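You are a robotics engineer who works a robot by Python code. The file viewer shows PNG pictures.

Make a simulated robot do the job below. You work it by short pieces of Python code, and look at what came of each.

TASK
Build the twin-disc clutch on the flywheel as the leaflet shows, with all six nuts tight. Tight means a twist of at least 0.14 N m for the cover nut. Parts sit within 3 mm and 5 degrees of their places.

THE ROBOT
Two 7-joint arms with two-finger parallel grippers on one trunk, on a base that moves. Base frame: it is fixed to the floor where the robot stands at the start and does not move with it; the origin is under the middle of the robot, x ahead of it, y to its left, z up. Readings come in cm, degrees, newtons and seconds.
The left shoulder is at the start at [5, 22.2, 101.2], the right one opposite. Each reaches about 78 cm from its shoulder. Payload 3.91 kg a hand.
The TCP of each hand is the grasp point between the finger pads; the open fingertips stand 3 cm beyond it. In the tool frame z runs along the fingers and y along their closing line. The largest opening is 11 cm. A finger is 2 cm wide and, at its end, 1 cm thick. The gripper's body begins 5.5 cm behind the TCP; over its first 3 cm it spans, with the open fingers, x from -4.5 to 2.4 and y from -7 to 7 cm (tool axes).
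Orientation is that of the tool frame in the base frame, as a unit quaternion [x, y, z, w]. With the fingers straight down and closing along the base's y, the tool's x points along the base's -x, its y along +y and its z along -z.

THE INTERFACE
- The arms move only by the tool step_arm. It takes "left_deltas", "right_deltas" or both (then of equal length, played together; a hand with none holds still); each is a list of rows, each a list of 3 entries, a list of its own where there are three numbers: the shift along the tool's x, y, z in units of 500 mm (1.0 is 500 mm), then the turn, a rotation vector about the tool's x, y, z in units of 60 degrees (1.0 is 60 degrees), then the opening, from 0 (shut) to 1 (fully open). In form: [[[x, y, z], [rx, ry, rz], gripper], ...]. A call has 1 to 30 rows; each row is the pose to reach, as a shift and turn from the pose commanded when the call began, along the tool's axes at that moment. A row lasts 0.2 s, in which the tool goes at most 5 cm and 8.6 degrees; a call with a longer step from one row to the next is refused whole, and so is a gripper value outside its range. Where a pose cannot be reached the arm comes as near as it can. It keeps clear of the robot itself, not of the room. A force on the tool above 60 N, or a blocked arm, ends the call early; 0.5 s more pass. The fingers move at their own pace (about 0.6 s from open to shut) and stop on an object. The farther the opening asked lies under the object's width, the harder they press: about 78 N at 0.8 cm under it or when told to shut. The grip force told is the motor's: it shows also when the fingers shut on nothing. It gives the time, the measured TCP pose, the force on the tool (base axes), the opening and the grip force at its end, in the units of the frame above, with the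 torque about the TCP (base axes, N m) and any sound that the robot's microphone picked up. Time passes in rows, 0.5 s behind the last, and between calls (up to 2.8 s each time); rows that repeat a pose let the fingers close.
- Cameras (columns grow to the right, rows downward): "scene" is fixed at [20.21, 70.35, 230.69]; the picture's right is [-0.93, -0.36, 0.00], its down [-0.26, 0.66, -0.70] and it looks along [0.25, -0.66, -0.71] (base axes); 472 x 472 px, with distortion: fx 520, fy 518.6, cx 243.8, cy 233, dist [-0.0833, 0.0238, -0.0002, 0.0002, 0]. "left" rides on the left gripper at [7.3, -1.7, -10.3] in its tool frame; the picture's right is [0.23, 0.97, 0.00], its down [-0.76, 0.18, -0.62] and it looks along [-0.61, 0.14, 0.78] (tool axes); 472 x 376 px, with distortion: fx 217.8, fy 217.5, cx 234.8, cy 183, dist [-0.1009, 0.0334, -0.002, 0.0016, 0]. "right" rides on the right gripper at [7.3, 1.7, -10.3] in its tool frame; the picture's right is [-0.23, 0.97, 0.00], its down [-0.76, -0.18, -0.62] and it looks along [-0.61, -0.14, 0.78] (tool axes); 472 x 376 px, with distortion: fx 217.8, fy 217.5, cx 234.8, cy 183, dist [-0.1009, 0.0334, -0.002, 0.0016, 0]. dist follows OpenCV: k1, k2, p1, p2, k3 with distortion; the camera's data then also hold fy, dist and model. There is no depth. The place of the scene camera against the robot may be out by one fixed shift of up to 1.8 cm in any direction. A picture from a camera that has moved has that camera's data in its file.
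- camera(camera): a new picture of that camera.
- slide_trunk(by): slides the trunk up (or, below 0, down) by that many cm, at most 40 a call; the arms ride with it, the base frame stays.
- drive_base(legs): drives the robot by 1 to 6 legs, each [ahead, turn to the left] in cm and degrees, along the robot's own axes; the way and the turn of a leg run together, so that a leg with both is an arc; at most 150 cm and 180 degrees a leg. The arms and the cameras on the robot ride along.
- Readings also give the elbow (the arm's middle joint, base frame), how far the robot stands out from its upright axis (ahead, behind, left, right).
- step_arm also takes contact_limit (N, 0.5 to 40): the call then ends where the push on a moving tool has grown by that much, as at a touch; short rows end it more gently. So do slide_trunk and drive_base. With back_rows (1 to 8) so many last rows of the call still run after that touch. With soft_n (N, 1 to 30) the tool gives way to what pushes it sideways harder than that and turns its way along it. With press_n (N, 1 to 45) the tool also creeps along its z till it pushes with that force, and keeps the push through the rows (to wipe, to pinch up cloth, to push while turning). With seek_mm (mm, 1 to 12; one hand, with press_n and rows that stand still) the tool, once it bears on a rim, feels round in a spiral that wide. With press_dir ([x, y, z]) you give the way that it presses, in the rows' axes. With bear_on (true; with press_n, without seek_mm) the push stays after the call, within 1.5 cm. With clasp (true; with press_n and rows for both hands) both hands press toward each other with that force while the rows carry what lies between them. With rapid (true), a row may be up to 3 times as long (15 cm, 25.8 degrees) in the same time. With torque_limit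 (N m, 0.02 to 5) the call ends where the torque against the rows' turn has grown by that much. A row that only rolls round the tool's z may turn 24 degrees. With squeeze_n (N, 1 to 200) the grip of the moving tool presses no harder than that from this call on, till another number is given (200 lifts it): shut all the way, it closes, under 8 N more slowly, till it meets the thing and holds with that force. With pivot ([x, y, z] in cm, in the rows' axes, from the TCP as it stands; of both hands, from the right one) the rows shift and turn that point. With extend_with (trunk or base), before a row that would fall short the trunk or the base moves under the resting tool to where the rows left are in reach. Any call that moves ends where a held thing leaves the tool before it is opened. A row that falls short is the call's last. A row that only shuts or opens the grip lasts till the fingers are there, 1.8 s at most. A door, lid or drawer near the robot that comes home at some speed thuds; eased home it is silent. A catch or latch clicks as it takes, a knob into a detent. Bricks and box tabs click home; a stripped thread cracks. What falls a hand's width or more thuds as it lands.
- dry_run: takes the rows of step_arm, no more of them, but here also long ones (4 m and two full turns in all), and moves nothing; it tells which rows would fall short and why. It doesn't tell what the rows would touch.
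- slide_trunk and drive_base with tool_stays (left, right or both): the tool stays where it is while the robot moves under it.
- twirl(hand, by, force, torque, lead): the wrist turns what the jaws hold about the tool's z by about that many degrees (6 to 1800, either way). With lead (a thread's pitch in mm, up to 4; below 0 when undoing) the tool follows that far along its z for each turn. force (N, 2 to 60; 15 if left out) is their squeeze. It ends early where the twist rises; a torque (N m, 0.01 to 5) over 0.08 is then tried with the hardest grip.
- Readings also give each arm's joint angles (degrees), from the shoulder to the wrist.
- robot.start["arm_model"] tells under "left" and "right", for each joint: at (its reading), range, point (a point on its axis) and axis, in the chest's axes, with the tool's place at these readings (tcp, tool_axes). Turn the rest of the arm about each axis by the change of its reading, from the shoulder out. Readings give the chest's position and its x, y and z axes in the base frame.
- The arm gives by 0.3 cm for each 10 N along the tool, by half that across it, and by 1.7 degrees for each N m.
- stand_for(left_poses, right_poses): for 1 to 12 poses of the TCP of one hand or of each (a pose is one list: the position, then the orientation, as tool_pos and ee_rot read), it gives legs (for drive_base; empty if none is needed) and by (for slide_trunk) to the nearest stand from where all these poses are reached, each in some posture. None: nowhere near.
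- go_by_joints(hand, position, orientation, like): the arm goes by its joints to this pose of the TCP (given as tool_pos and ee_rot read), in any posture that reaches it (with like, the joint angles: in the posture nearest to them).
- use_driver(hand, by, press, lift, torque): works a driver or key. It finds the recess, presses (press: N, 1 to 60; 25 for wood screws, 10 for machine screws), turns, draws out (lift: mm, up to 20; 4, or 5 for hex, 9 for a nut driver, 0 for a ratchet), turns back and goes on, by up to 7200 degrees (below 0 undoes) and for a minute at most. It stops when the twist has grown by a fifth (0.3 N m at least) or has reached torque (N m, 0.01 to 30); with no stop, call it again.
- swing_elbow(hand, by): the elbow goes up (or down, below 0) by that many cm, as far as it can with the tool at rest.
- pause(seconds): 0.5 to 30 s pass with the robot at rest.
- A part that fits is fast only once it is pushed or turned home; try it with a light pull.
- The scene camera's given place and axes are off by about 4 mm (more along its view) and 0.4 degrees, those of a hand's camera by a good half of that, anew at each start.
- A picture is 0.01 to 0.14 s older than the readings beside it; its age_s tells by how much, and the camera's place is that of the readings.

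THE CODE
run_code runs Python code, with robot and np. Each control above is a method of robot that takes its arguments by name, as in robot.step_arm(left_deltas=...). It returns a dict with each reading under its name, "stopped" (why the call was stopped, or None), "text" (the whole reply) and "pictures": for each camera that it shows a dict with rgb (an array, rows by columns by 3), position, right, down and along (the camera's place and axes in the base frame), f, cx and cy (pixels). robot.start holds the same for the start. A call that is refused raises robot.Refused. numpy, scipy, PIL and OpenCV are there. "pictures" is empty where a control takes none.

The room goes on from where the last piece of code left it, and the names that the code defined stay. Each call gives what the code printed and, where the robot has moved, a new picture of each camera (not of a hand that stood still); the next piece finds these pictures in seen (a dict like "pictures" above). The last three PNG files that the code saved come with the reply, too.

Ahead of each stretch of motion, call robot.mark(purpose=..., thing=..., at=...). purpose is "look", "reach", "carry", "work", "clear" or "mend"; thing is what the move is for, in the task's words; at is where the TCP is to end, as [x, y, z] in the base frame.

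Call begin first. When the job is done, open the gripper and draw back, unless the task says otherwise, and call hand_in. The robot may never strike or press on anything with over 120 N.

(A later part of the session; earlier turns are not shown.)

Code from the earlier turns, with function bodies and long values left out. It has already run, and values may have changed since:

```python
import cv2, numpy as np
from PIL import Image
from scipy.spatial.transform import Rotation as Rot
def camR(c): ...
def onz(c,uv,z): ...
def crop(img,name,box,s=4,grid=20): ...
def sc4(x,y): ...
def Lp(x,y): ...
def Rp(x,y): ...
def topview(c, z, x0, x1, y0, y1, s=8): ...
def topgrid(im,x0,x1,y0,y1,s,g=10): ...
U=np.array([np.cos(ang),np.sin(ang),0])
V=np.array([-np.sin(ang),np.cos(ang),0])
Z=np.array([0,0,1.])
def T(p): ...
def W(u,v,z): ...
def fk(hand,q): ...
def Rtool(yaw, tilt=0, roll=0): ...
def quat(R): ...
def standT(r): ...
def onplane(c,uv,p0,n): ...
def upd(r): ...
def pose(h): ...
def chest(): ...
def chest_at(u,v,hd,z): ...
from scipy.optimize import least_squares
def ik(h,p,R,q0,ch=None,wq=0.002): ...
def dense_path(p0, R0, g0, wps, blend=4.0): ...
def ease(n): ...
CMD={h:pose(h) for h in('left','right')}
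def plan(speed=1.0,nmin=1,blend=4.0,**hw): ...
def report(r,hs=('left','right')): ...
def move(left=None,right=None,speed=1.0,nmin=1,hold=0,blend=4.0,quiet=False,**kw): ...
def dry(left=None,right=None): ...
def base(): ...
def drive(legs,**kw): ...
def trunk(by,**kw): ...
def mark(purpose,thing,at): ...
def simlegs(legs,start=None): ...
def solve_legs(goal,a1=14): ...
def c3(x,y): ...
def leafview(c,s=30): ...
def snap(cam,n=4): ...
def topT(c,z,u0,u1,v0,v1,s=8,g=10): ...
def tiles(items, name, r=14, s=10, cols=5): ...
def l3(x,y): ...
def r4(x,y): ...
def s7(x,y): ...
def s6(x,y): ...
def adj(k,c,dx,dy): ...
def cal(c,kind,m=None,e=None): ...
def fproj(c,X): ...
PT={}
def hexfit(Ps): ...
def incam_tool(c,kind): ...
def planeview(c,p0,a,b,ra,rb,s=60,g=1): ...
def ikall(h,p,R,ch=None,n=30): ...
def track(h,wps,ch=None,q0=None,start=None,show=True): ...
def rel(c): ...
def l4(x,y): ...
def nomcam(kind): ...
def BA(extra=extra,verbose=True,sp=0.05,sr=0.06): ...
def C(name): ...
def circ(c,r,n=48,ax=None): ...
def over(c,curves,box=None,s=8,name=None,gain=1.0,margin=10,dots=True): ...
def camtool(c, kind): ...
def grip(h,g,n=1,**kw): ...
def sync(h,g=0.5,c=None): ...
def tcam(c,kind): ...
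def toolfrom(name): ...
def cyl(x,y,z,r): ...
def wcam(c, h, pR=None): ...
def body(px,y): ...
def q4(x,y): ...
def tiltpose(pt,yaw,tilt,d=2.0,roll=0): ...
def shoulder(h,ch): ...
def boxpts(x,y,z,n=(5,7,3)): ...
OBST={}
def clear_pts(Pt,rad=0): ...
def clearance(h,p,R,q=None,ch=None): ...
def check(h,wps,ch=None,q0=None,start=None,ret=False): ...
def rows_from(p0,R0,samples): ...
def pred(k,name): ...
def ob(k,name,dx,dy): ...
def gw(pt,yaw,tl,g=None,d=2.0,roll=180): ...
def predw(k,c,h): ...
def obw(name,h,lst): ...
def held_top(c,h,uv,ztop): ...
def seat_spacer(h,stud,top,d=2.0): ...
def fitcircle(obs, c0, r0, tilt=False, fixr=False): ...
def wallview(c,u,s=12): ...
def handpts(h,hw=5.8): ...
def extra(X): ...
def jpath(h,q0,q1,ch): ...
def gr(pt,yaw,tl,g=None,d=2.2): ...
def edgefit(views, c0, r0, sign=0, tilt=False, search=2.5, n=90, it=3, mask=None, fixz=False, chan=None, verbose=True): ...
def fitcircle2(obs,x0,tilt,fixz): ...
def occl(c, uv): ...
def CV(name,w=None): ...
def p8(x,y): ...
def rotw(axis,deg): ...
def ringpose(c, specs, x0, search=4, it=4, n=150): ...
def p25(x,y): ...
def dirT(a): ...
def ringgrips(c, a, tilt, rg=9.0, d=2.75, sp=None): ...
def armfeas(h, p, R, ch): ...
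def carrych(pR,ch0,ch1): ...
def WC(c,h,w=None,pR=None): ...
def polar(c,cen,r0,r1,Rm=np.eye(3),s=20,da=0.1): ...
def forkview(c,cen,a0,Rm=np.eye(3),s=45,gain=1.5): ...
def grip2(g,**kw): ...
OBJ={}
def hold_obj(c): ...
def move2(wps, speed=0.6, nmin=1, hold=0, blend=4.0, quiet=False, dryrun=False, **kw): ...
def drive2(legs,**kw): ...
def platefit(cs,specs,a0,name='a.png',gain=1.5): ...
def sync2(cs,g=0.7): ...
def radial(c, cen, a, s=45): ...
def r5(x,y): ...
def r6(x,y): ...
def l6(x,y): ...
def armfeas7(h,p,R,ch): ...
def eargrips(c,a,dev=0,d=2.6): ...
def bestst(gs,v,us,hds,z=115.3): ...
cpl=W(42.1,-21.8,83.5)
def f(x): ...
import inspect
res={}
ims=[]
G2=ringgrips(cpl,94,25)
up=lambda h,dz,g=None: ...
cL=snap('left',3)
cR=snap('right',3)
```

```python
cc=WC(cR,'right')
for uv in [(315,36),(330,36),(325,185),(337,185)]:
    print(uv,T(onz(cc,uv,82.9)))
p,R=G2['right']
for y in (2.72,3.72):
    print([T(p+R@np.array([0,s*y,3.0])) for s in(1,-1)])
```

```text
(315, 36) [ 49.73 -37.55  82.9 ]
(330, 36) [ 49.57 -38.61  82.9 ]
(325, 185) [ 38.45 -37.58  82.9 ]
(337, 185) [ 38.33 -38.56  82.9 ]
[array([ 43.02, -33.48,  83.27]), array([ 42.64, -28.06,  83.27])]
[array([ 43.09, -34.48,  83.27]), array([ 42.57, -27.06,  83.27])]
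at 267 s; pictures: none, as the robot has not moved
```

```python
r=move(left=[up('left',0)],right=[up('right',0)],contact_limit=4,nmin=3)
if not r['stopped']:
    r=grip2(0,squeeze_n=200)
    hold_obj(W(42.08,-21.8,84.1))
    mark('carry','pressure plate',W(18.49,-73.9,92.5))
    r=move2([(OBJ['c']+3*Z,np.eye(3))],nmin=5)
```

```text
t=268.8 stopped=None
 left: T[ 40.28 -12.83  86.05] F[-0.2, 0.0, -0.5] Tq[0.03, -0.05, -0.04] w5.45 gf0.0 q[76.2, 11.7, -86.9, 36.8, -102.1, 54.7, 8.8] elb[  4.03 -13.71 108.75] err[-0.01  0.08  0.06] [0.06 0.2  0.22]
 right: T[ 41.43 -30.85  85.99] F[0.2, 0.4, -0.5] Tq[0.03, 0.02, 0.02] w5.44 gf0.0 q[75.8, 1.3, -90.0, 48.4, -124.3, 71.6, 72.5] elb[ 22.26 -57.35 108.6 ] err[-0.13  0.05 -0.  ] [ 0.17  0.3  -0.22]
 left joints allow a turn about the tool's z of: [180.0, -160.0]
 right joints allow a turn about the tool's z of: [110.0, -250.0]
 stops so far: 1
 chest [-17.3  -51.11 115.78]
t=269.8 stopped=None
 left: T[ 40.3  -12.98  85.91] F[-4.0, -2.8, 0.0] Tq[-0.05, 0.14, 0.32] w3.95 gf78.0 q[76.2, 11.7, -87.1, 37.2, -102.2, 54.7, 9.7] elb[  4.03 -13.71 108.75] err[-0.04 -0.07 -0.08] [-0.13  0.22  0.53]
 right: T[ 41.44 -30.82  85.97] F[1.4, 3.3, -0.1] Tq[0.12, 0.02, -0.99] w3.8 gf76.1 q[75.9, 0.6, -90.1, 47.6, -124.5, 71.9, 74.0] elb[ 22.09 -57.07 108.36] err[-0.11  0.07 -0.02] [ 0.17 -0.   -2.  ]
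 left_mean force: [-2.78, -1.43, 0.09]
 right_mean force: [1.36, 2.39, 0.23]
 left joints allow a turn about the tool's z of: [180.0, -160.0]
 right joints allow a turn about the tool's z of: [110.0, -250.0]
 stops so far: 1
 chest [-17.32 -51.1  115.78]
t=271.0 stopped=None
 left: T[ 40.32 -13.1   88.21] F[-3.6, -3.9, -9.1] Tq[-0.01, 0.16, 0.63] w3.95 gf77.5 q[78.6, 13.3, -87.1, 40.7, -102.2, 57.8, 12.0] elb[  4.07 -12.98 110.12] err[-0.05 -0.19 -0.78] [-0.16  0.73  0.99]
 right: T[ 41.63 -30.82  88.32] F[2.7, 4.0, -9.8] Tq[0.06, 0.08, -0.99] w3.78 gf74.9 q[78.2, 1.7, -89.1, 50.0, -123.1, 74.8, 73.7] elb[ 22.73 -57.12 109.56] err[ 0.07  0.01 -0.67] [ 0.09  0.48 -1.91]
 left joints allow a turn about the tool's z of: [180.0, -160.0]
 right joints allow a turn about the tool's z of: [110.0, -250.0]
 stops so far: 1
 chest [-16.93 -50.95 115.76]
at 271 s; pictures: scene, right, left
```

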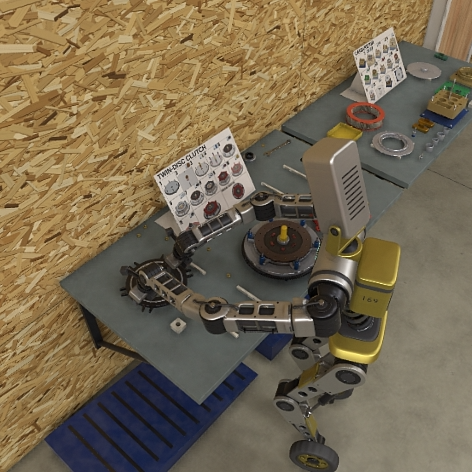

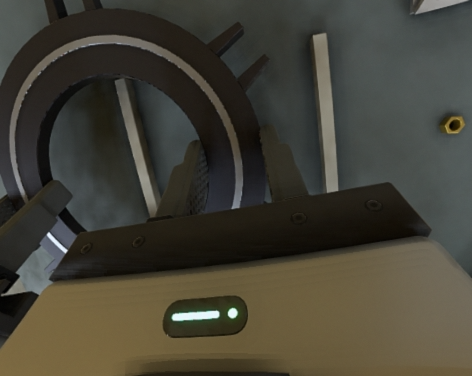

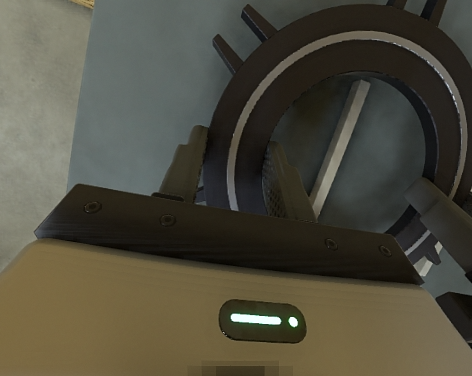

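```python
SPP=[(11.0,0,1,[1,1,1],(0,360)),(8.8,0.3,1,[1,1,1],(0,360)),(9.4,0.3,-1,[1,1,1],(0,360))]
cL=snap('left',3);cR=snap('right',3)
o=platefit([('left',cL),('right',cR)],SPP,0,gain=2.0)
print(T(OBJ['c']),base())
# carry plan
R30=lambda a:rotw(Z,a)
b0=base()
def solve_legs(target,start,l0):
    def f(x):
        e=simlegs([[x[0],x[1]],[x[2],x[3]]],start)[-1];return np.r_[e[0]-target[0],e[1]-target[1],(e[2]-target[2])*0.3,0.02*(x-l0)]
    return least_squares(f,l0).x.reshape(2,2)
ch0=chest()
for tgt in [(-24,-54,-16),(-23,-52,-14),(-22,-50,-16)]:
    ch1=chest_at(*tgt,T(ch0[0])[2])
    # object pose in the present chest frame that lands over the bore at the target
    cB,RB=carrych((W(18.49,-64.95,99.7),R30(-30.3)),ch1,ch0)
    print(tgt,T(cB),np.degrees(Rot.from_matrix(RB).as_rotvec()))
    print(solve_legs(tgt,b0,np.array([-5,-20,0,-18.])))
```

```text
centre [ 42.17 -21.71  86.85] lean deg [-1.01  1.23] med px 0.64 [41, 90, 88]
centre [ 41.99 -21.9   86.93] lean deg [-0.33 -0.91] med px 0.64 [51, 89, 87]
[ 42.08 -21.8   87.1 ] (array([-17.25, -50.96]), np.float64(22.291629977988386))
(-24, -54, -16) [ 23.15 -33.19  99.61] [-0.01  0.12  8.06]
[[-11.54 -19.14]
 [  4.5  -19.15]]
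(-23, -52, -14) [ 24.13 -36.8   99.61] [-0.01  0.12  6.06]
[[ -5.12 -19.2 ]
 [ -0.78 -17.09]]
(-22, -50, -16) [ 24.07 -37.57  99.61] [-0.01  0.12  8.06]
[[  1.01 -20.89]
 [ -5.8  -17.41]]
at 271 s; pictures: a.png
```

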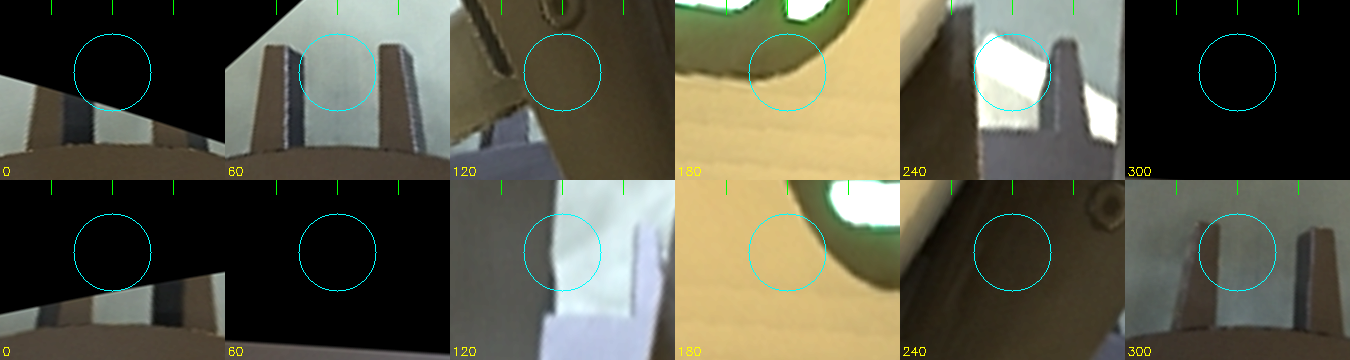

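```python
ims=[]
for h,c in(('left',cL),('right',cR)):
    print(h,T(pose(h)[0]),T(camtool(c,h[0].upper())[0]),T(CMD[h][0]))
```

```text
left [ 40.32 -13.1   88.21] [ 40.29 -13.18  88.25] [ 40.31 -12.9   88.99]
right [ 41.63 -30.82  88.32] [ 41.73 -30.8   88.21] [ 41.57 -30.86  88.99]
at 271 s; pictures: none, as the robot has not moved
```

```python
def mpose(c,h):
    p,R=pose(h);p2,R2=camtool(c,h[0].upper());return (p+p2)/2,Rot.from_matrix([R,R2]).mean().as_matrix()
def platefit(cs,specs,a0,name='a.png',gain=1.5,sag=0.7):
    ims=[];out={}
    for h,c in cs:
        cc=WC(c,h,pR=mpose(c,h));x,cv=ringpose(cc,specs,(*(T(OBJ['c'])-[0,0,sag]),0,0),search=5);out[h]=(x,cc,cv)
        ims.append(forkview(cc,W(*x[:3]),a0,Rot.from_rotvec(x[3]*V-x[4]*U).as_matrix(),gain=gain))
    Image.fromarray(np.vstack(ims)).save(name);return out
o=platefit([('left',cL),('right',cR)],SPP,0,gain=2.0)
for leg in ([-6,-36.3],[-6.5,-40],[-6,-43]):
    e=simlegs([leg],b0)[-1];ch1=chest_at(*e,T(ch0[0])[2])
    cB,RB=carrych((W(18.49,-64.95,100.4),R30(-30.3)),ch1,ch0)
    print(leg,e,T(cB),np.degrees(Rot.from_matrix(RB).as_rotvec()))
    move2([(OBJ['c']+10*Z,np.eye(3)),(cB,RB),(cB-10*Z,RB)],dryrun=True)
    for h in CMD:
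        pR=(cB-9.5*Z+RB@(CMD[h][0]-OBJ['c']),RB@CMD[h][1])
        print(h,T(pR[0]))
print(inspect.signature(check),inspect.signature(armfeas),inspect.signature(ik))
```

```text
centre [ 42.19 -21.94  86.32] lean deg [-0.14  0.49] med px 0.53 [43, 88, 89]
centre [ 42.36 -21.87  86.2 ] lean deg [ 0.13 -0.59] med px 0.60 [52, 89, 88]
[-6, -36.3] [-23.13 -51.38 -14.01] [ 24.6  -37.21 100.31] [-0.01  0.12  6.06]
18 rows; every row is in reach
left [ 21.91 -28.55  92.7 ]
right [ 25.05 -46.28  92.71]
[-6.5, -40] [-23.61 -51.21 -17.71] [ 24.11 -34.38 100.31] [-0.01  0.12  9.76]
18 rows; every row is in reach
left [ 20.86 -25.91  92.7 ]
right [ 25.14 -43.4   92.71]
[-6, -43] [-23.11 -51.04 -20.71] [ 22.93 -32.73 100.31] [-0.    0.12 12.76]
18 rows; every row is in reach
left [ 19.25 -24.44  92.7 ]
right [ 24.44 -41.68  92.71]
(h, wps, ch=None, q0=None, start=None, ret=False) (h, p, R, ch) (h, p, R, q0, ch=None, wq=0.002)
at 271 s; pictures: scene, a.png
```

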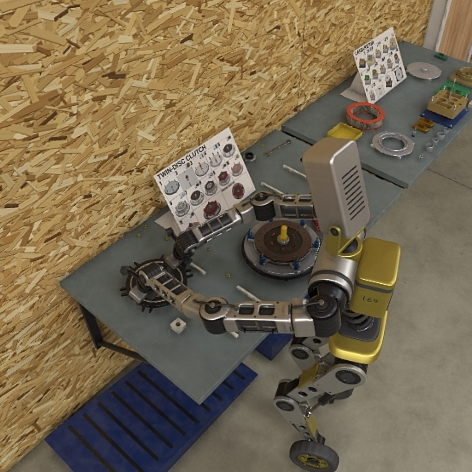

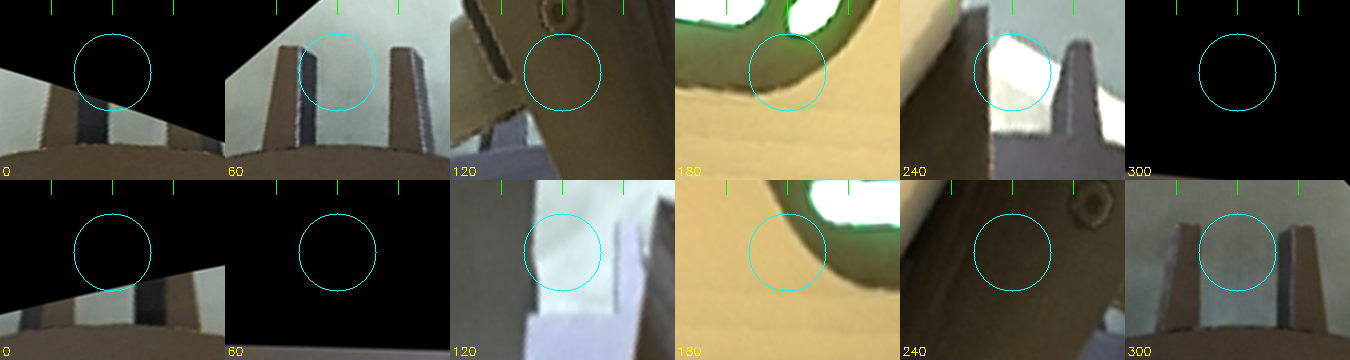

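```python
leg=[-6.5,-40]
e=simlegs([leg],b0)[-1];ch1=chest_at(*e,T(ch0[0])[2])
cB,RB=carrych((W(18.49,-64.95,100.4),R30(-31.0)),ch1,ch0)
cB=cB-(0.15*U-0.1*V)
r=move2([(OBJ['c']+10*Z,np.eye(3)),(cB,RB)],speed=0.6)
if not r['stopped']:
    r=drive2([leg])
print(T(OBJ['c']),np.degrees(Rot.from_matrix(OBJ['R']).as_rotvec()))
```

```text
t=274.2 stopped=None
 left: T[ 20.89 -25.92 101.9 ] F[-3.4, -5.5, -8.2] Tq[-0.23, 0.15, 0.61] w3.95 gf78.0 q[94.5, 35.9, -87.9, 116.1, -107.6, 84.7, 72.6] elb[ -3.44  -4.12 117.62] err[ 0.03 -0.16 -0.3 ] [-0.52  0.65  0.81]
 right: T[ 24.96 -43.34 101.96] F[2.8, 4.9, -11.3] Tq[-0.06, 0.14, -0.93] w3.77 gf74.2 q[88.5, 30.6, -80.6, 119.4, -111.3, 101.8, 96.0] elb[ 25.84 -71.84 115.24] err[ 0.06 -0.05 -0.25] [-0.05  0.68 -2.39]
 left joints allow a turn about the tool's z of: [240.0, -110.0]
 right joints allow a turn about the tool's z of: [80.0, -270.0]
 stops so far: 1
 chest [-16.95 -50.92 115.61]
t=276.6 stopped=None
 left: T[ 21.75 -56.7  101.72] F[-5.9, -2.6, -7.3] Tq[-0.13, 0.27, 0.59] w3.95 gf77.9 q[94.5, 35.9, -87.9, 116.1, -107.6, 84.7, 72.6] elb[ 16.76 -24.39 117.79] err[0. 0. 0.] [0. 0. 0.]
 right: T[ 13.62 -72.51 102.04] F[5.4, 2.1, -12.3] Tq[0.01, 0.16, -0.97] w3.77 gf73.9 q[88.5, 30.6, -80.6, 119.3, -111.3, 101.8, 96.0] elb[ -4.5  -94.94 115.11] err[0. 0. 0.] [0. 0. 0.]
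 stops so far: 1
 chest [-23.36 -51.3  115.6 ]
base (array([-23.57, -51.47]), np.float64(-18.208370022011614))
left [ 0.02 -0.12 -0.46]
right [ 0.19  0.02 -0.15]
[ 18.58 -65.11 100.29] [  0.02   0.13 -31.29]
at 277 s; pictures: scene, right, left
```

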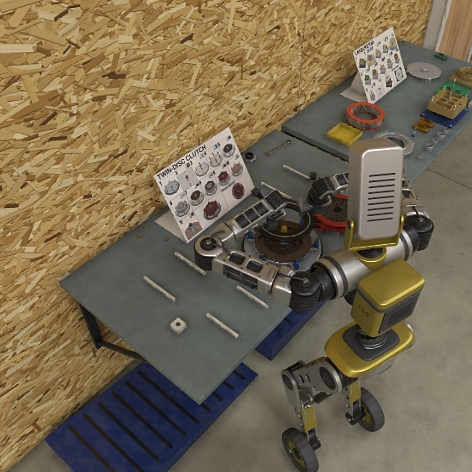

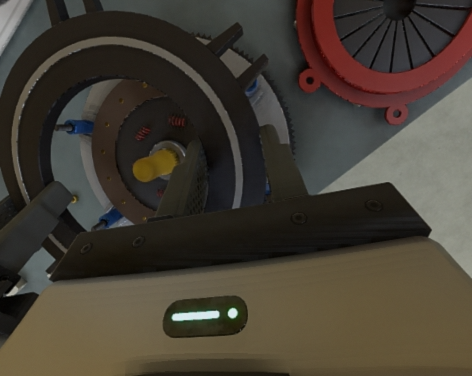

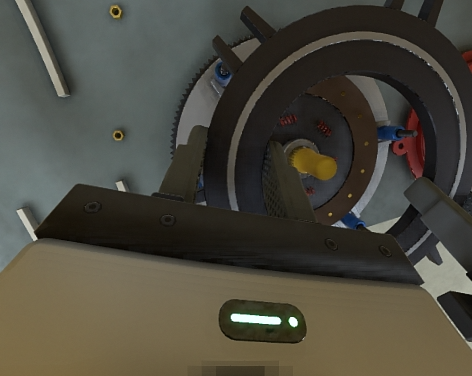

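```python
cL=snap('left',3);cR=snap('right',3)
o=platefit([('left',cL),('right',cR)],SPP,29.7,gain=2.0,sag=0.3)
ims=[]
for h in o:
    x,cc,cv=o[h]
    cur=[circ(PT[k],0.4) if False else PT[k]+0.4*(np.outer(np.cos(np.linspace(0,6.28,13)),U)+np.outer(np.sin(np.linspace(0,6.28,13)),V)) for k in('tA','tB','tC','tD','tE','tF')]
    cur.append(W(18.49,-64.95,96.15)+1.05*(np.outer(np.cos(np.linspace(0,6.28,25)),U)+np.outer(np.sin(np.linspace(0,6.28,25)),V)))
    over(cc,cv+cur,(190,0,470,260) if h=='left' else (0,0,280,260),4,h+'.png',1.6)
```

```text
centre [ 18.83 -65.2   99.84] lean deg [1.28 0.4 ] med px 0.69 [45, 88, 89]
centre [ 18.94 -65.24  99.66] lean deg [ 0.46 -1.01] med px 0.60 [47, 89, 89]
at 277 s; pictures: a.png, left.png, right.png
```

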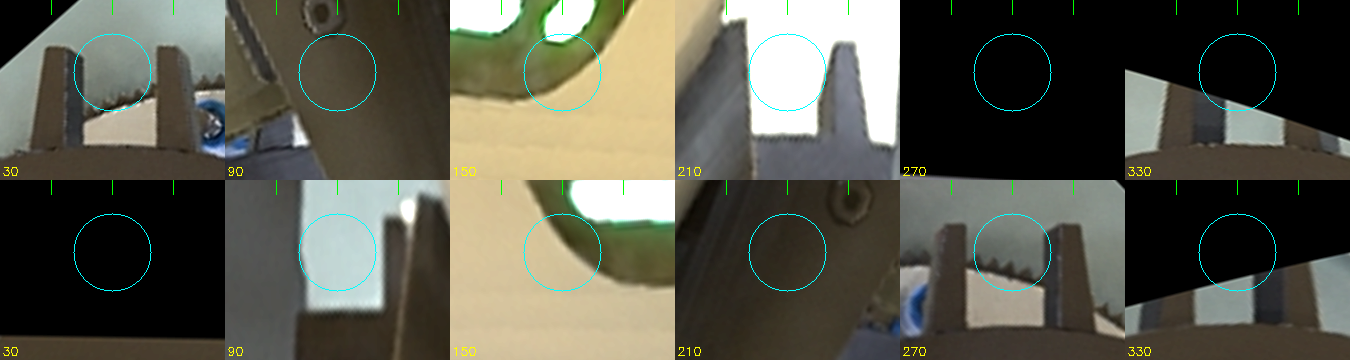

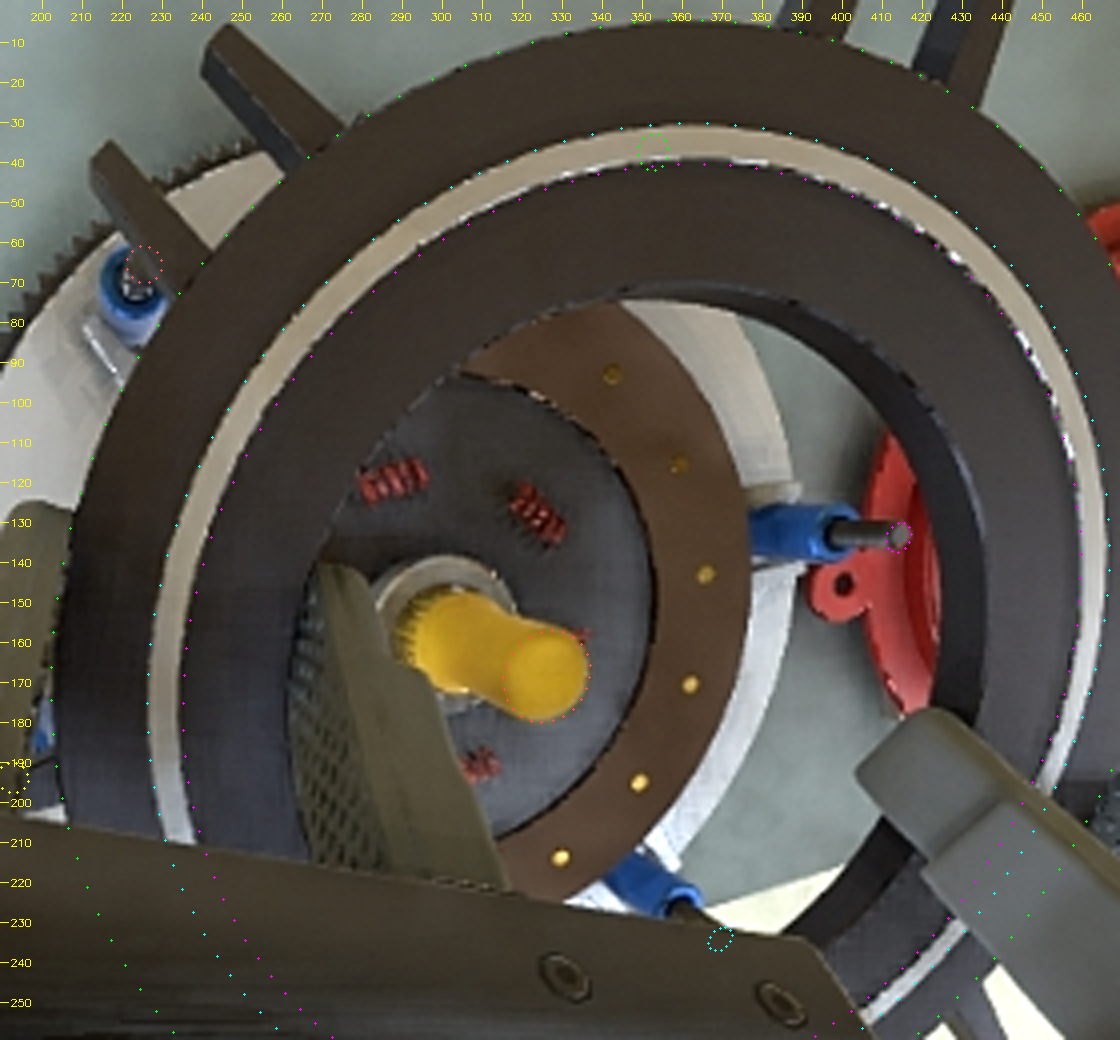

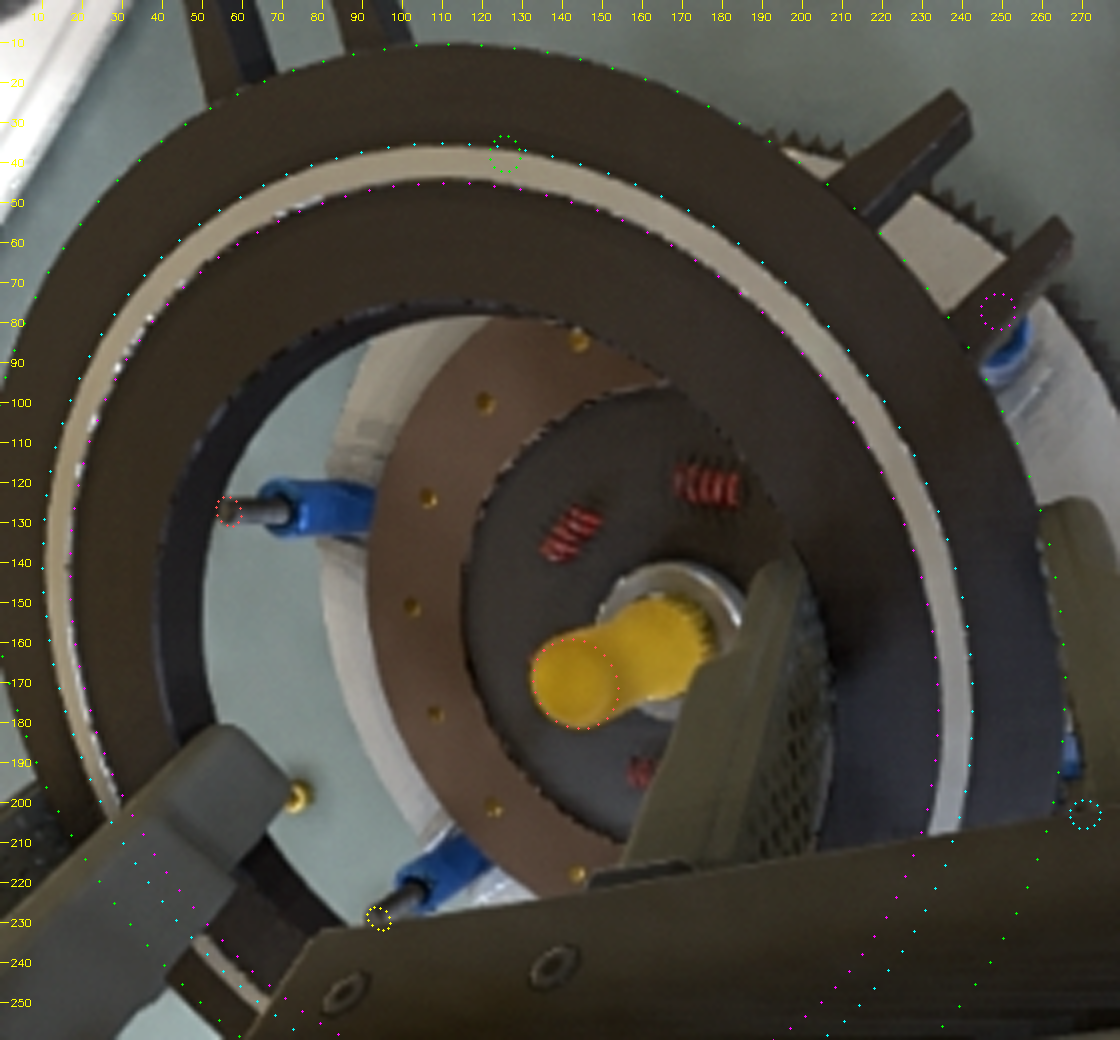

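```python
for r_,dz,sg in((11.0,0,1),(8.8,0.3,1),(9.4,0.3,-1),(7.0,0,-1)):
    edgefit([(res['left'],None),(res['right'],None)],(42.07,-21.79,84.1+dz),r_,sign=sg,search=2.5)
tg=OBJ['c']+(-0.35*U+0.25*V)
r=move2([(tg-2*Z,OBJ['R']),(tg-6.9*Z,OBJ['R'])],speed=0.4,nmin=7)
```

```text
c [ 42.08 -21.77  84.16] r 10.97 lean [-0. -0.] med 0.025 [57, 54]
c [ 42.07 -21.76  84.28] r 8.88 lean [ 0. -0.] med 0.029 [82, 79]
c [ 42.09 -21.77  84.29] r 9.40 lean [-0. -0.] med 0.029 [82, 80]
c [ 42.51 -21.84  83.86] r 6.88 lean [-0.  0.] med 0.053 [74, 75]
t=279.1 stopped=None
 left: T[ 21.19 -56.52  94.85] F[0.3, -0.4, -9.1] Tq[0.04, -0.09, 0.23] w3.95 gf77.9 q[86.6, 36.4, -92.8, 117.5, -118.0, 80.0, 76.1] elb[ 17.01 -24.09 114.01] err[-0.2  -0.12 -0.43] [0.14 0.85 1.27]
 right: T[ 13.22 -72.21  95.18] F[0.9, -0.8, -9.9] Tq[0.1, 0.23, -0.19] w3.77 gf72.5 q[81.1, 30.8, -86.9, 120.1, -121.1, 96.8, 98.4] elb[ -4.73 -95.12 111.38] err[ 0.16  0.08 -0.11] [ 0.45  0.88 -2.37]
 left joints allow a turn about the tool's z of: [260.0, -130.0]
 right joints allow a turn about the tool's z of: [90.0, -280.0]
 stops so far: 1
 chest [-23.38 -51.33 115.6 ]
at 279 s; pictures: scene, right, left
```

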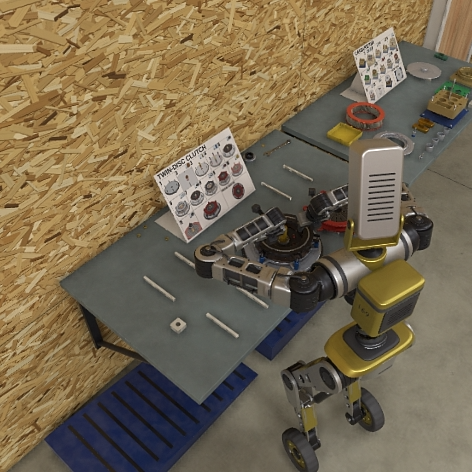

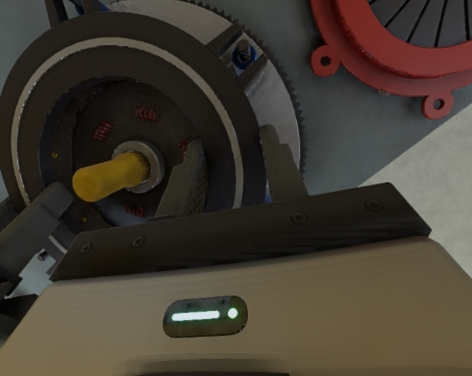

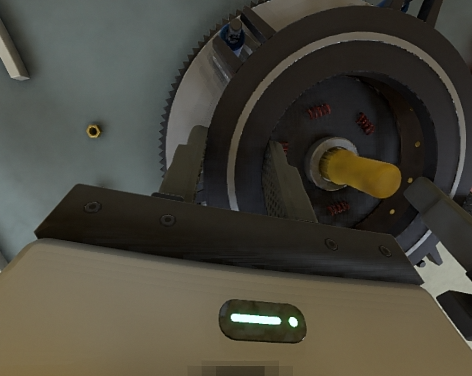

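```python
SPP=[(10.97,0,1,[1,1,1],(0,360)),(8.88,0.13,1,[1,1,1],(0,360)),(9.4,0.13,-1,[1,1,1],(0,360))]
cL=snap('left',4);cR=snap('right',4)
o=platefit([('left',cL),('right',cR)],SPP,29.7,gain=2.5,sag=0.3)
for h in o:
    x,cc,cv=o[h]
    cur=[PT[k]+0.4*(np.outer(np.cos(np.linspace(0,6.28,13)),U)+np.outer(np.sin(np.linspace(0,6.28,13)),V)) for k in('tA','tB','tC','tD','tE','tF')]
    cur.append(W(18.49,-64.95,96.15)+1.05*(np.outer(np.cos(np.linspace(0,6.28,25)),U)+np.outer(np.sin(np.linspace(0,6.28,25)),V)))
    over(cc,cv+cur,(190,0,470,280) if h=='left' else (0,0,280,280),4,h+'.png',2.2)
```

```text
centre [ 18.31 -64.96  93.16] lean deg [ 1.92 -0.25] med px 0.24 [41, 88, 87]
centre [ 18.35 -64.96  93.18] lean deg [ 2.07 -0.46] med px 0.25 [42, 88, 87]
at 279 s; pictures: a.png, left.png, right.png
```

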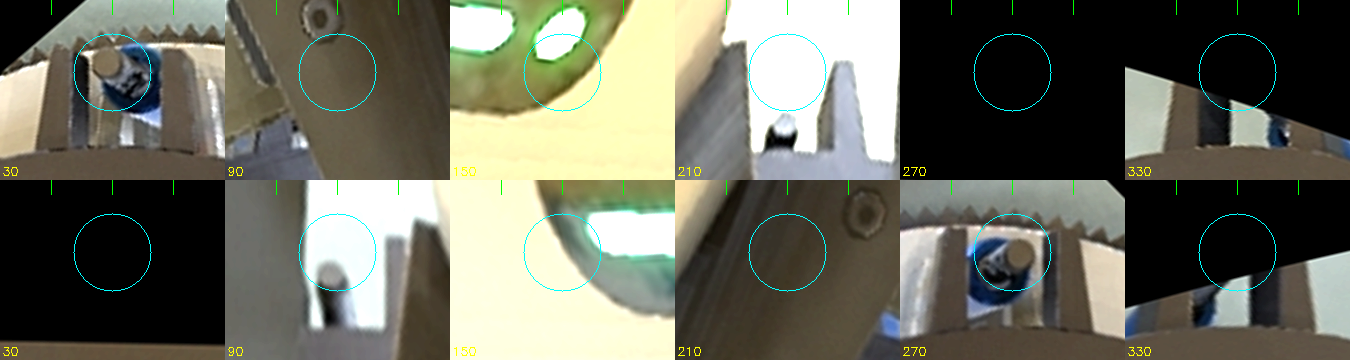

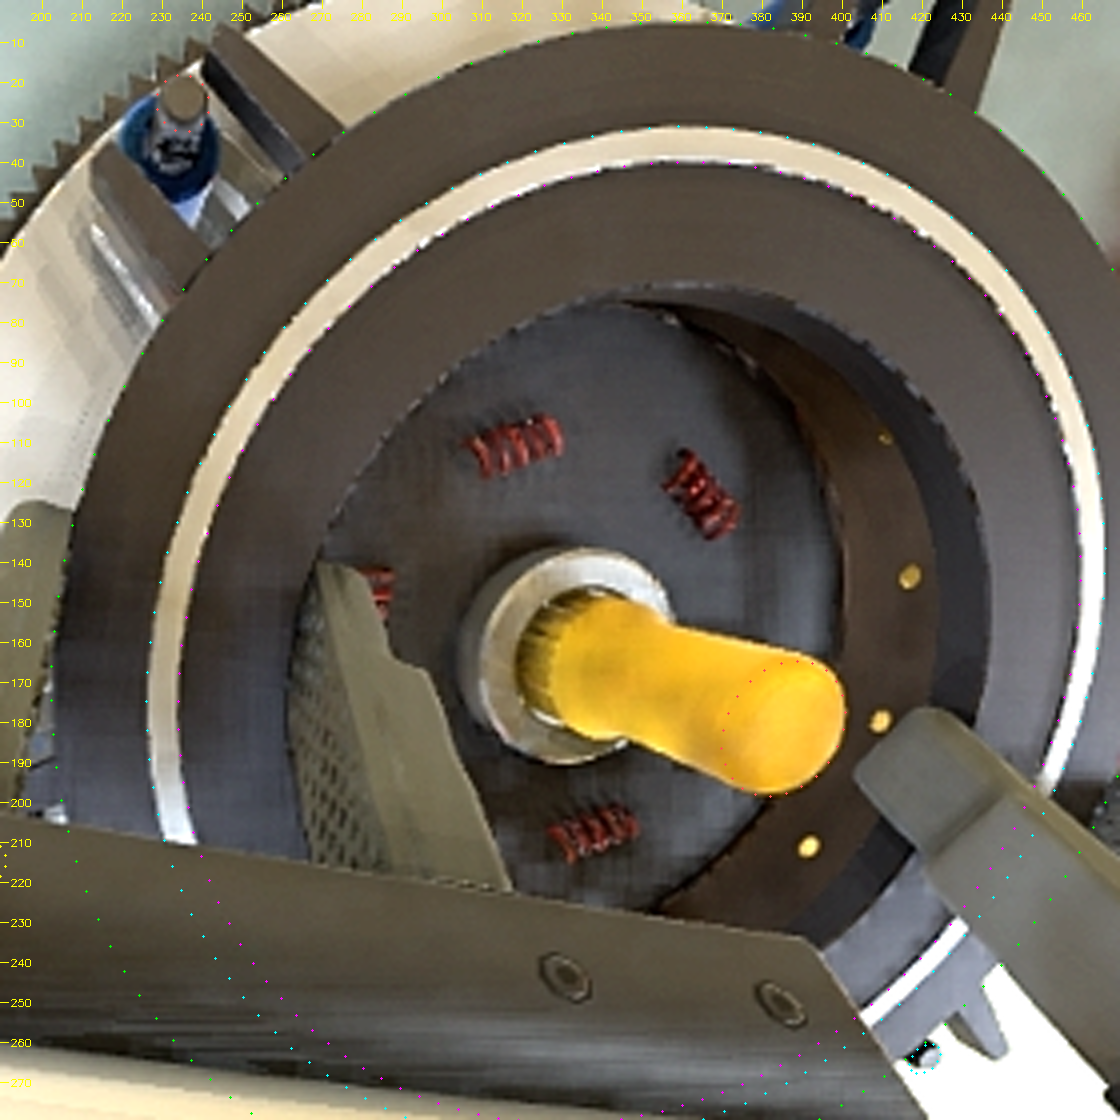

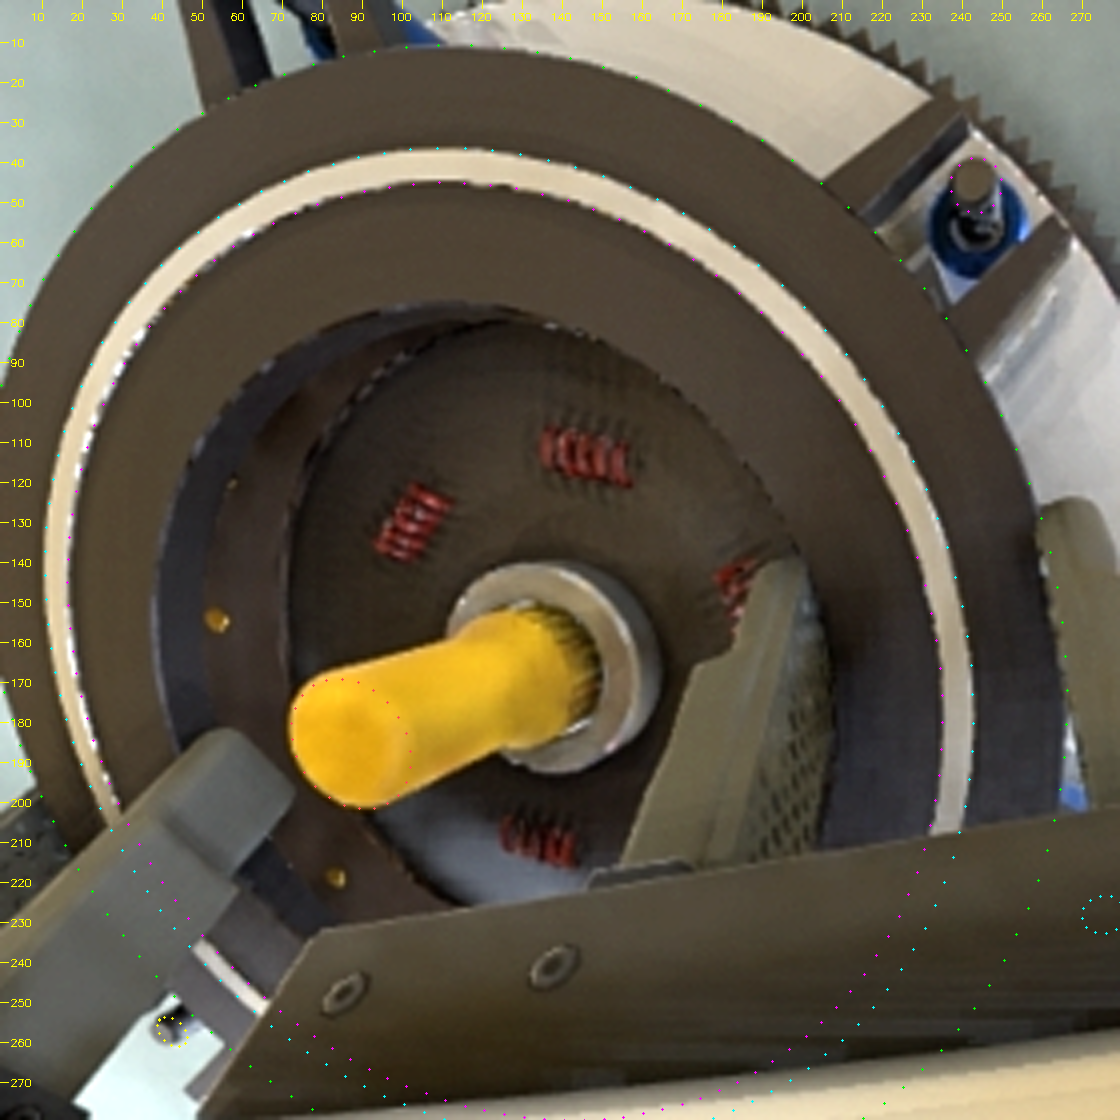

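```python
Rm=Rot.from_rotvec(np.radians(2.0)*V-np.radians(-0.35)*U).as_matrix()
# let the tracked centre be the measured one, so that the levelling turns about it
off=W(18.33,-64.96,93.17)-OBJ['c'];print(off)
R1=rotw(Z,-0.2)@Rm.T@OBJ['R']
r=move2([(OBJ['c']+0.2*U+0.0*V-0.85*Z,R1)],nmin=4,contact_limit=6)
cL=snap('left',4);cR=snap('right',4)
o=platefit([('left',cL),('right',cR)],SPP,29.7,gain=2.5,sag=0.3)
```

```text
[ 0.07 -0.13 -0.22]
t=280.7 stopped=None
 left: T[ 21.35 -56.51  94.03] F[-0.9, -0.1, -9.5] Tq[0.03, -0.07, 0.22] w3.95 gf79.0 q[85.6, 36.5, -94.0, 118.3, -121.9, 79.3, 77.1] elb[ 16.75 -24.03 113.47] err[-0.21 -0.11 -0.46] [0.16 0.81 1.02]
 right: T[ 13.12 -72.24  94.22] F[1.2, -0.3, -10.3] Tq[0.13, 0.33, -0.38] w3.77 gf73.2 q[79.8, 30.9, -88.4, 121.0, -125.2, 95.9, 100.2] elb[ -5.09 -95.18 111.19] err[-0.05  0.09 -0.09] [ 0.4   0.65 -2.35]
 left joints allow a turn about the tool's z of: [270.0, -140.0]
 right joints allow a turn about the tool's z of: [90.0, -290.0]
 stops so far: 1
 chest [-23.38 -51.33 115.6 ]
centre [ 18.43 -64.97  92.37] lean deg [-0.21 -0.01] med px 0.25 [43, 88, 88]
centre [ 18.46 -64.94  92.31] lean deg [-0.19 -0.18] med px 0.20 [42, 88, 88]
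at 281 s; pictures: scene, right, left, a.png
```

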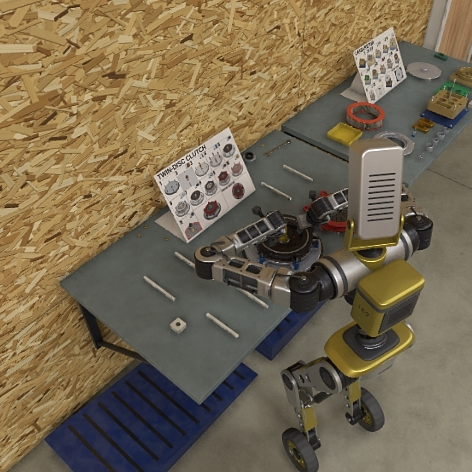

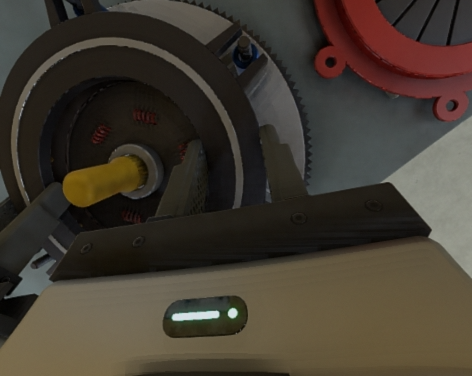

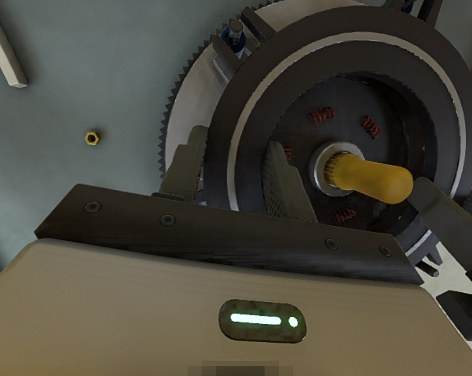

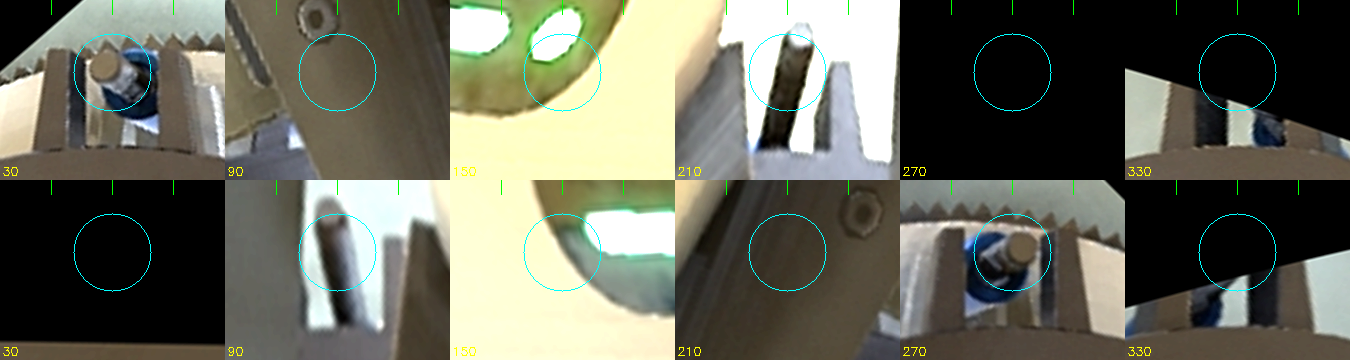

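```python
c1=OBJ['c']+0.14*U-0.02*V
r=move2([(c1-0.3*Z,OBJ['R']),(c1-2.3*Z,OBJ['R'])],nmin=8,contact_limit=8,blend=0.2)
print(r['text'][:300])
cL=snap('left',4);cR=snap('right',4)
o=platefit([('left',cL),('right',cR)],SPP,29.7,gain=2.5,sag=0.0)
```

```text
t=282.8 stopped=stopped in row 8 (left hand): the force on the tool changed by as much as was asked; the commanded pose now lies on the row's line, as far along as the tool got
 left: T[ 21.53 -56.51  92.55] F[-1.0, -0.3, -8.2] Tq[0.0, -0.12, 0.33] w3.95 gf77.9 q[83.8, 36.2, -95.8, 117.4, -124.6, 77.5, 77.7] elb[ 16.94 -24.32 112.61] err[-0.09  0.01 -0.  ] [0.15 0.84 1.16]
 right: T[ 13.39 -72.45  92.38] F[0.9, -0.9, -7.7] Tq[0.24, 0.29, -0.42] w3.77 gf73.2 q[77.8, 30.8, -90.1, 120.0, -128.0, 94.2, 100.3] elb[ -5.16 -94.65 110.11] err[ 0.09 -0.01  0.  ] [ 0.56  0.68 -2.48]
 left joints allow a turn about the tool's z of: [270.0, -140.0]
 right joints allow a turn about the tool's z of: [90.0, -300.0]
 stops so far: 1
 stopped in row 8 (left hand): the force on the tool changed by as much as was asked; the commanded pose now lies on the row's line, as far along as the tool got
 chest [-23.41 -51.33 115.67]
t: 282.8
left_tool_pos: [61.78, -53.93, 92.55]
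left_ee_rot: [0.9, -0.373, 0.209, 0.086]
left_wrist_force: [-1.0, -0.3, -8.2]
left_torque: [0.0, -0.12, 0.33]
left_width: 3.95
left_gripper_force: 77.9
left_joint angles: [83.8, 36.2, -95.8, 117.4, -124.6, 77.5, 77.7]
left_elbow: [67.75, -21.97, 112.61]
centre [ 18.59 -64.97  90.7 ] lean deg [ 0.14 -0.12] med px 0.22 [42, 88, 88]
centre [ 18.67 -65.13  90.61] lean deg [ 0.08 -0.36] med px 0.21 [44, 87, 88]
at 283 s; pictures: scene, right, left, a.png
```

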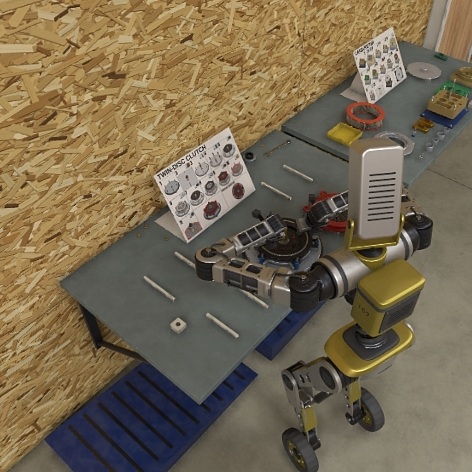

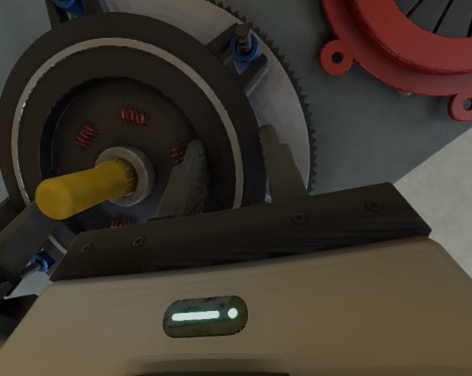

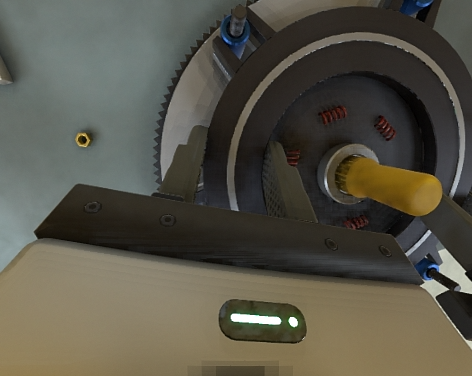

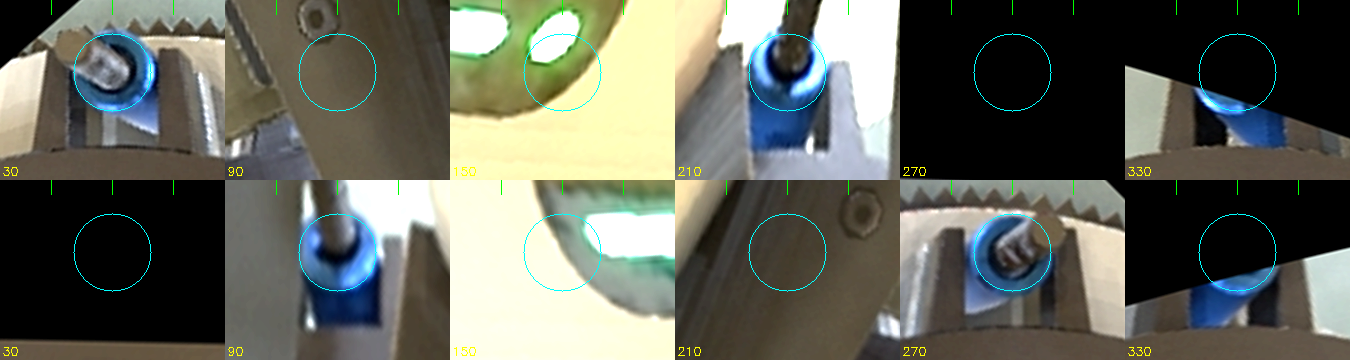

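```python
mark('clear','pressure plate',CMD['left'][0])
r=move(left=[(CMD['left'][0]-0.15*Z,CMD['left'][1],0)],right=[(CMD['right'][0]-0.15*Z,CMD['right'][1],0)],quiet=True)
r=grip2(0.47)
cL=snap('left',4);cR=snap('right',4)
o=platefit([('left',cL),('right',cR)],SPP,29.7,gain=2.5,sag=0.0)
print(OBST)
```

```text
t=285.4 stopped=None
 left: T[ 21.49 -56.49  92.55] F[0.4, 0.9, 2.0] Tq[-0.01, 0.01, -0.03] w5.13 gf0.1 q[83.6, 36.2, -95.7, 117.2, -124.6, 77.4, 77.6] elb[ 17.   -24.41 112.96] err[-0.12  0.04  0.15] [0.16 0.81 1.02]
 right: T[ 13.34 -72.41  92.38] F[-0.4, -0.1, -0.4] Tq[0.0, 0.0, 0.03] w5.16 gf0.0 q[77.6, 30.8, -90.0, 119.8, -128.1, 94.1, 100.2] elb[ -5.16 -94.65 110.11] err[0.05 0.04 0.15] [ 0.57  0.7  -2.44]
 left_mean force: [-0.01, 0.19, -1.19]
 right_mean force: [-0.09, 0.04, -1.28]
 left joints allow a turn about the tool's z of: [270.0, -140.0]
 right joints allow a turn about the tool's z of: [100.0, -300.0]
 stops so far: 1
 chest [-23.52 -51.29 115.68]
centre [ 18.58 -64.9   90.65] lean deg [0.22 0.01] med px 0.19 [49, 88, 88]
centre [ 18.7  -65.09  90.56] lean deg [ 0.28 -0.29] med px 0.24 [52, 88, 88]
{'tA': (np.float64(18.569045688927957), np.float64(-52.370541996496776), 0.9, 92.8), 'tB': (np.float64(29.423520467252715), np.float64(-58.72603696665837), 0.9, 92.8), 'tC': (np.float64(29.349264913332267), np.float64(-71.3049634011773), 0.9, 92.8), 'tD': (np.float64(18.418261421065836), np.float64(-77.52922687300101), 0.9, 92.8), 'tE': (np.float64(7.563370703613085), np.float64(-71.1744974498792), 0.9, 92.8), 'tF': (np.float64(7.63647134040081), np.float64(-58.59678489873906), 0.9, 92.8), 'tool': (18.5, -64.95, 1.3, 96.2), 'fly': (18.5, -64.95, 15.5, 90.6), 'press': (42.1, -21.8, 14, 84.5), 'cover': (14.3, -97, 14, 86.5), 'block': (24.7, -15, 3, 84),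 'bear': (66.7, -103.3, 2.7, 84.5)}
at 285 s; pictures: scene, right, left, a.png
```

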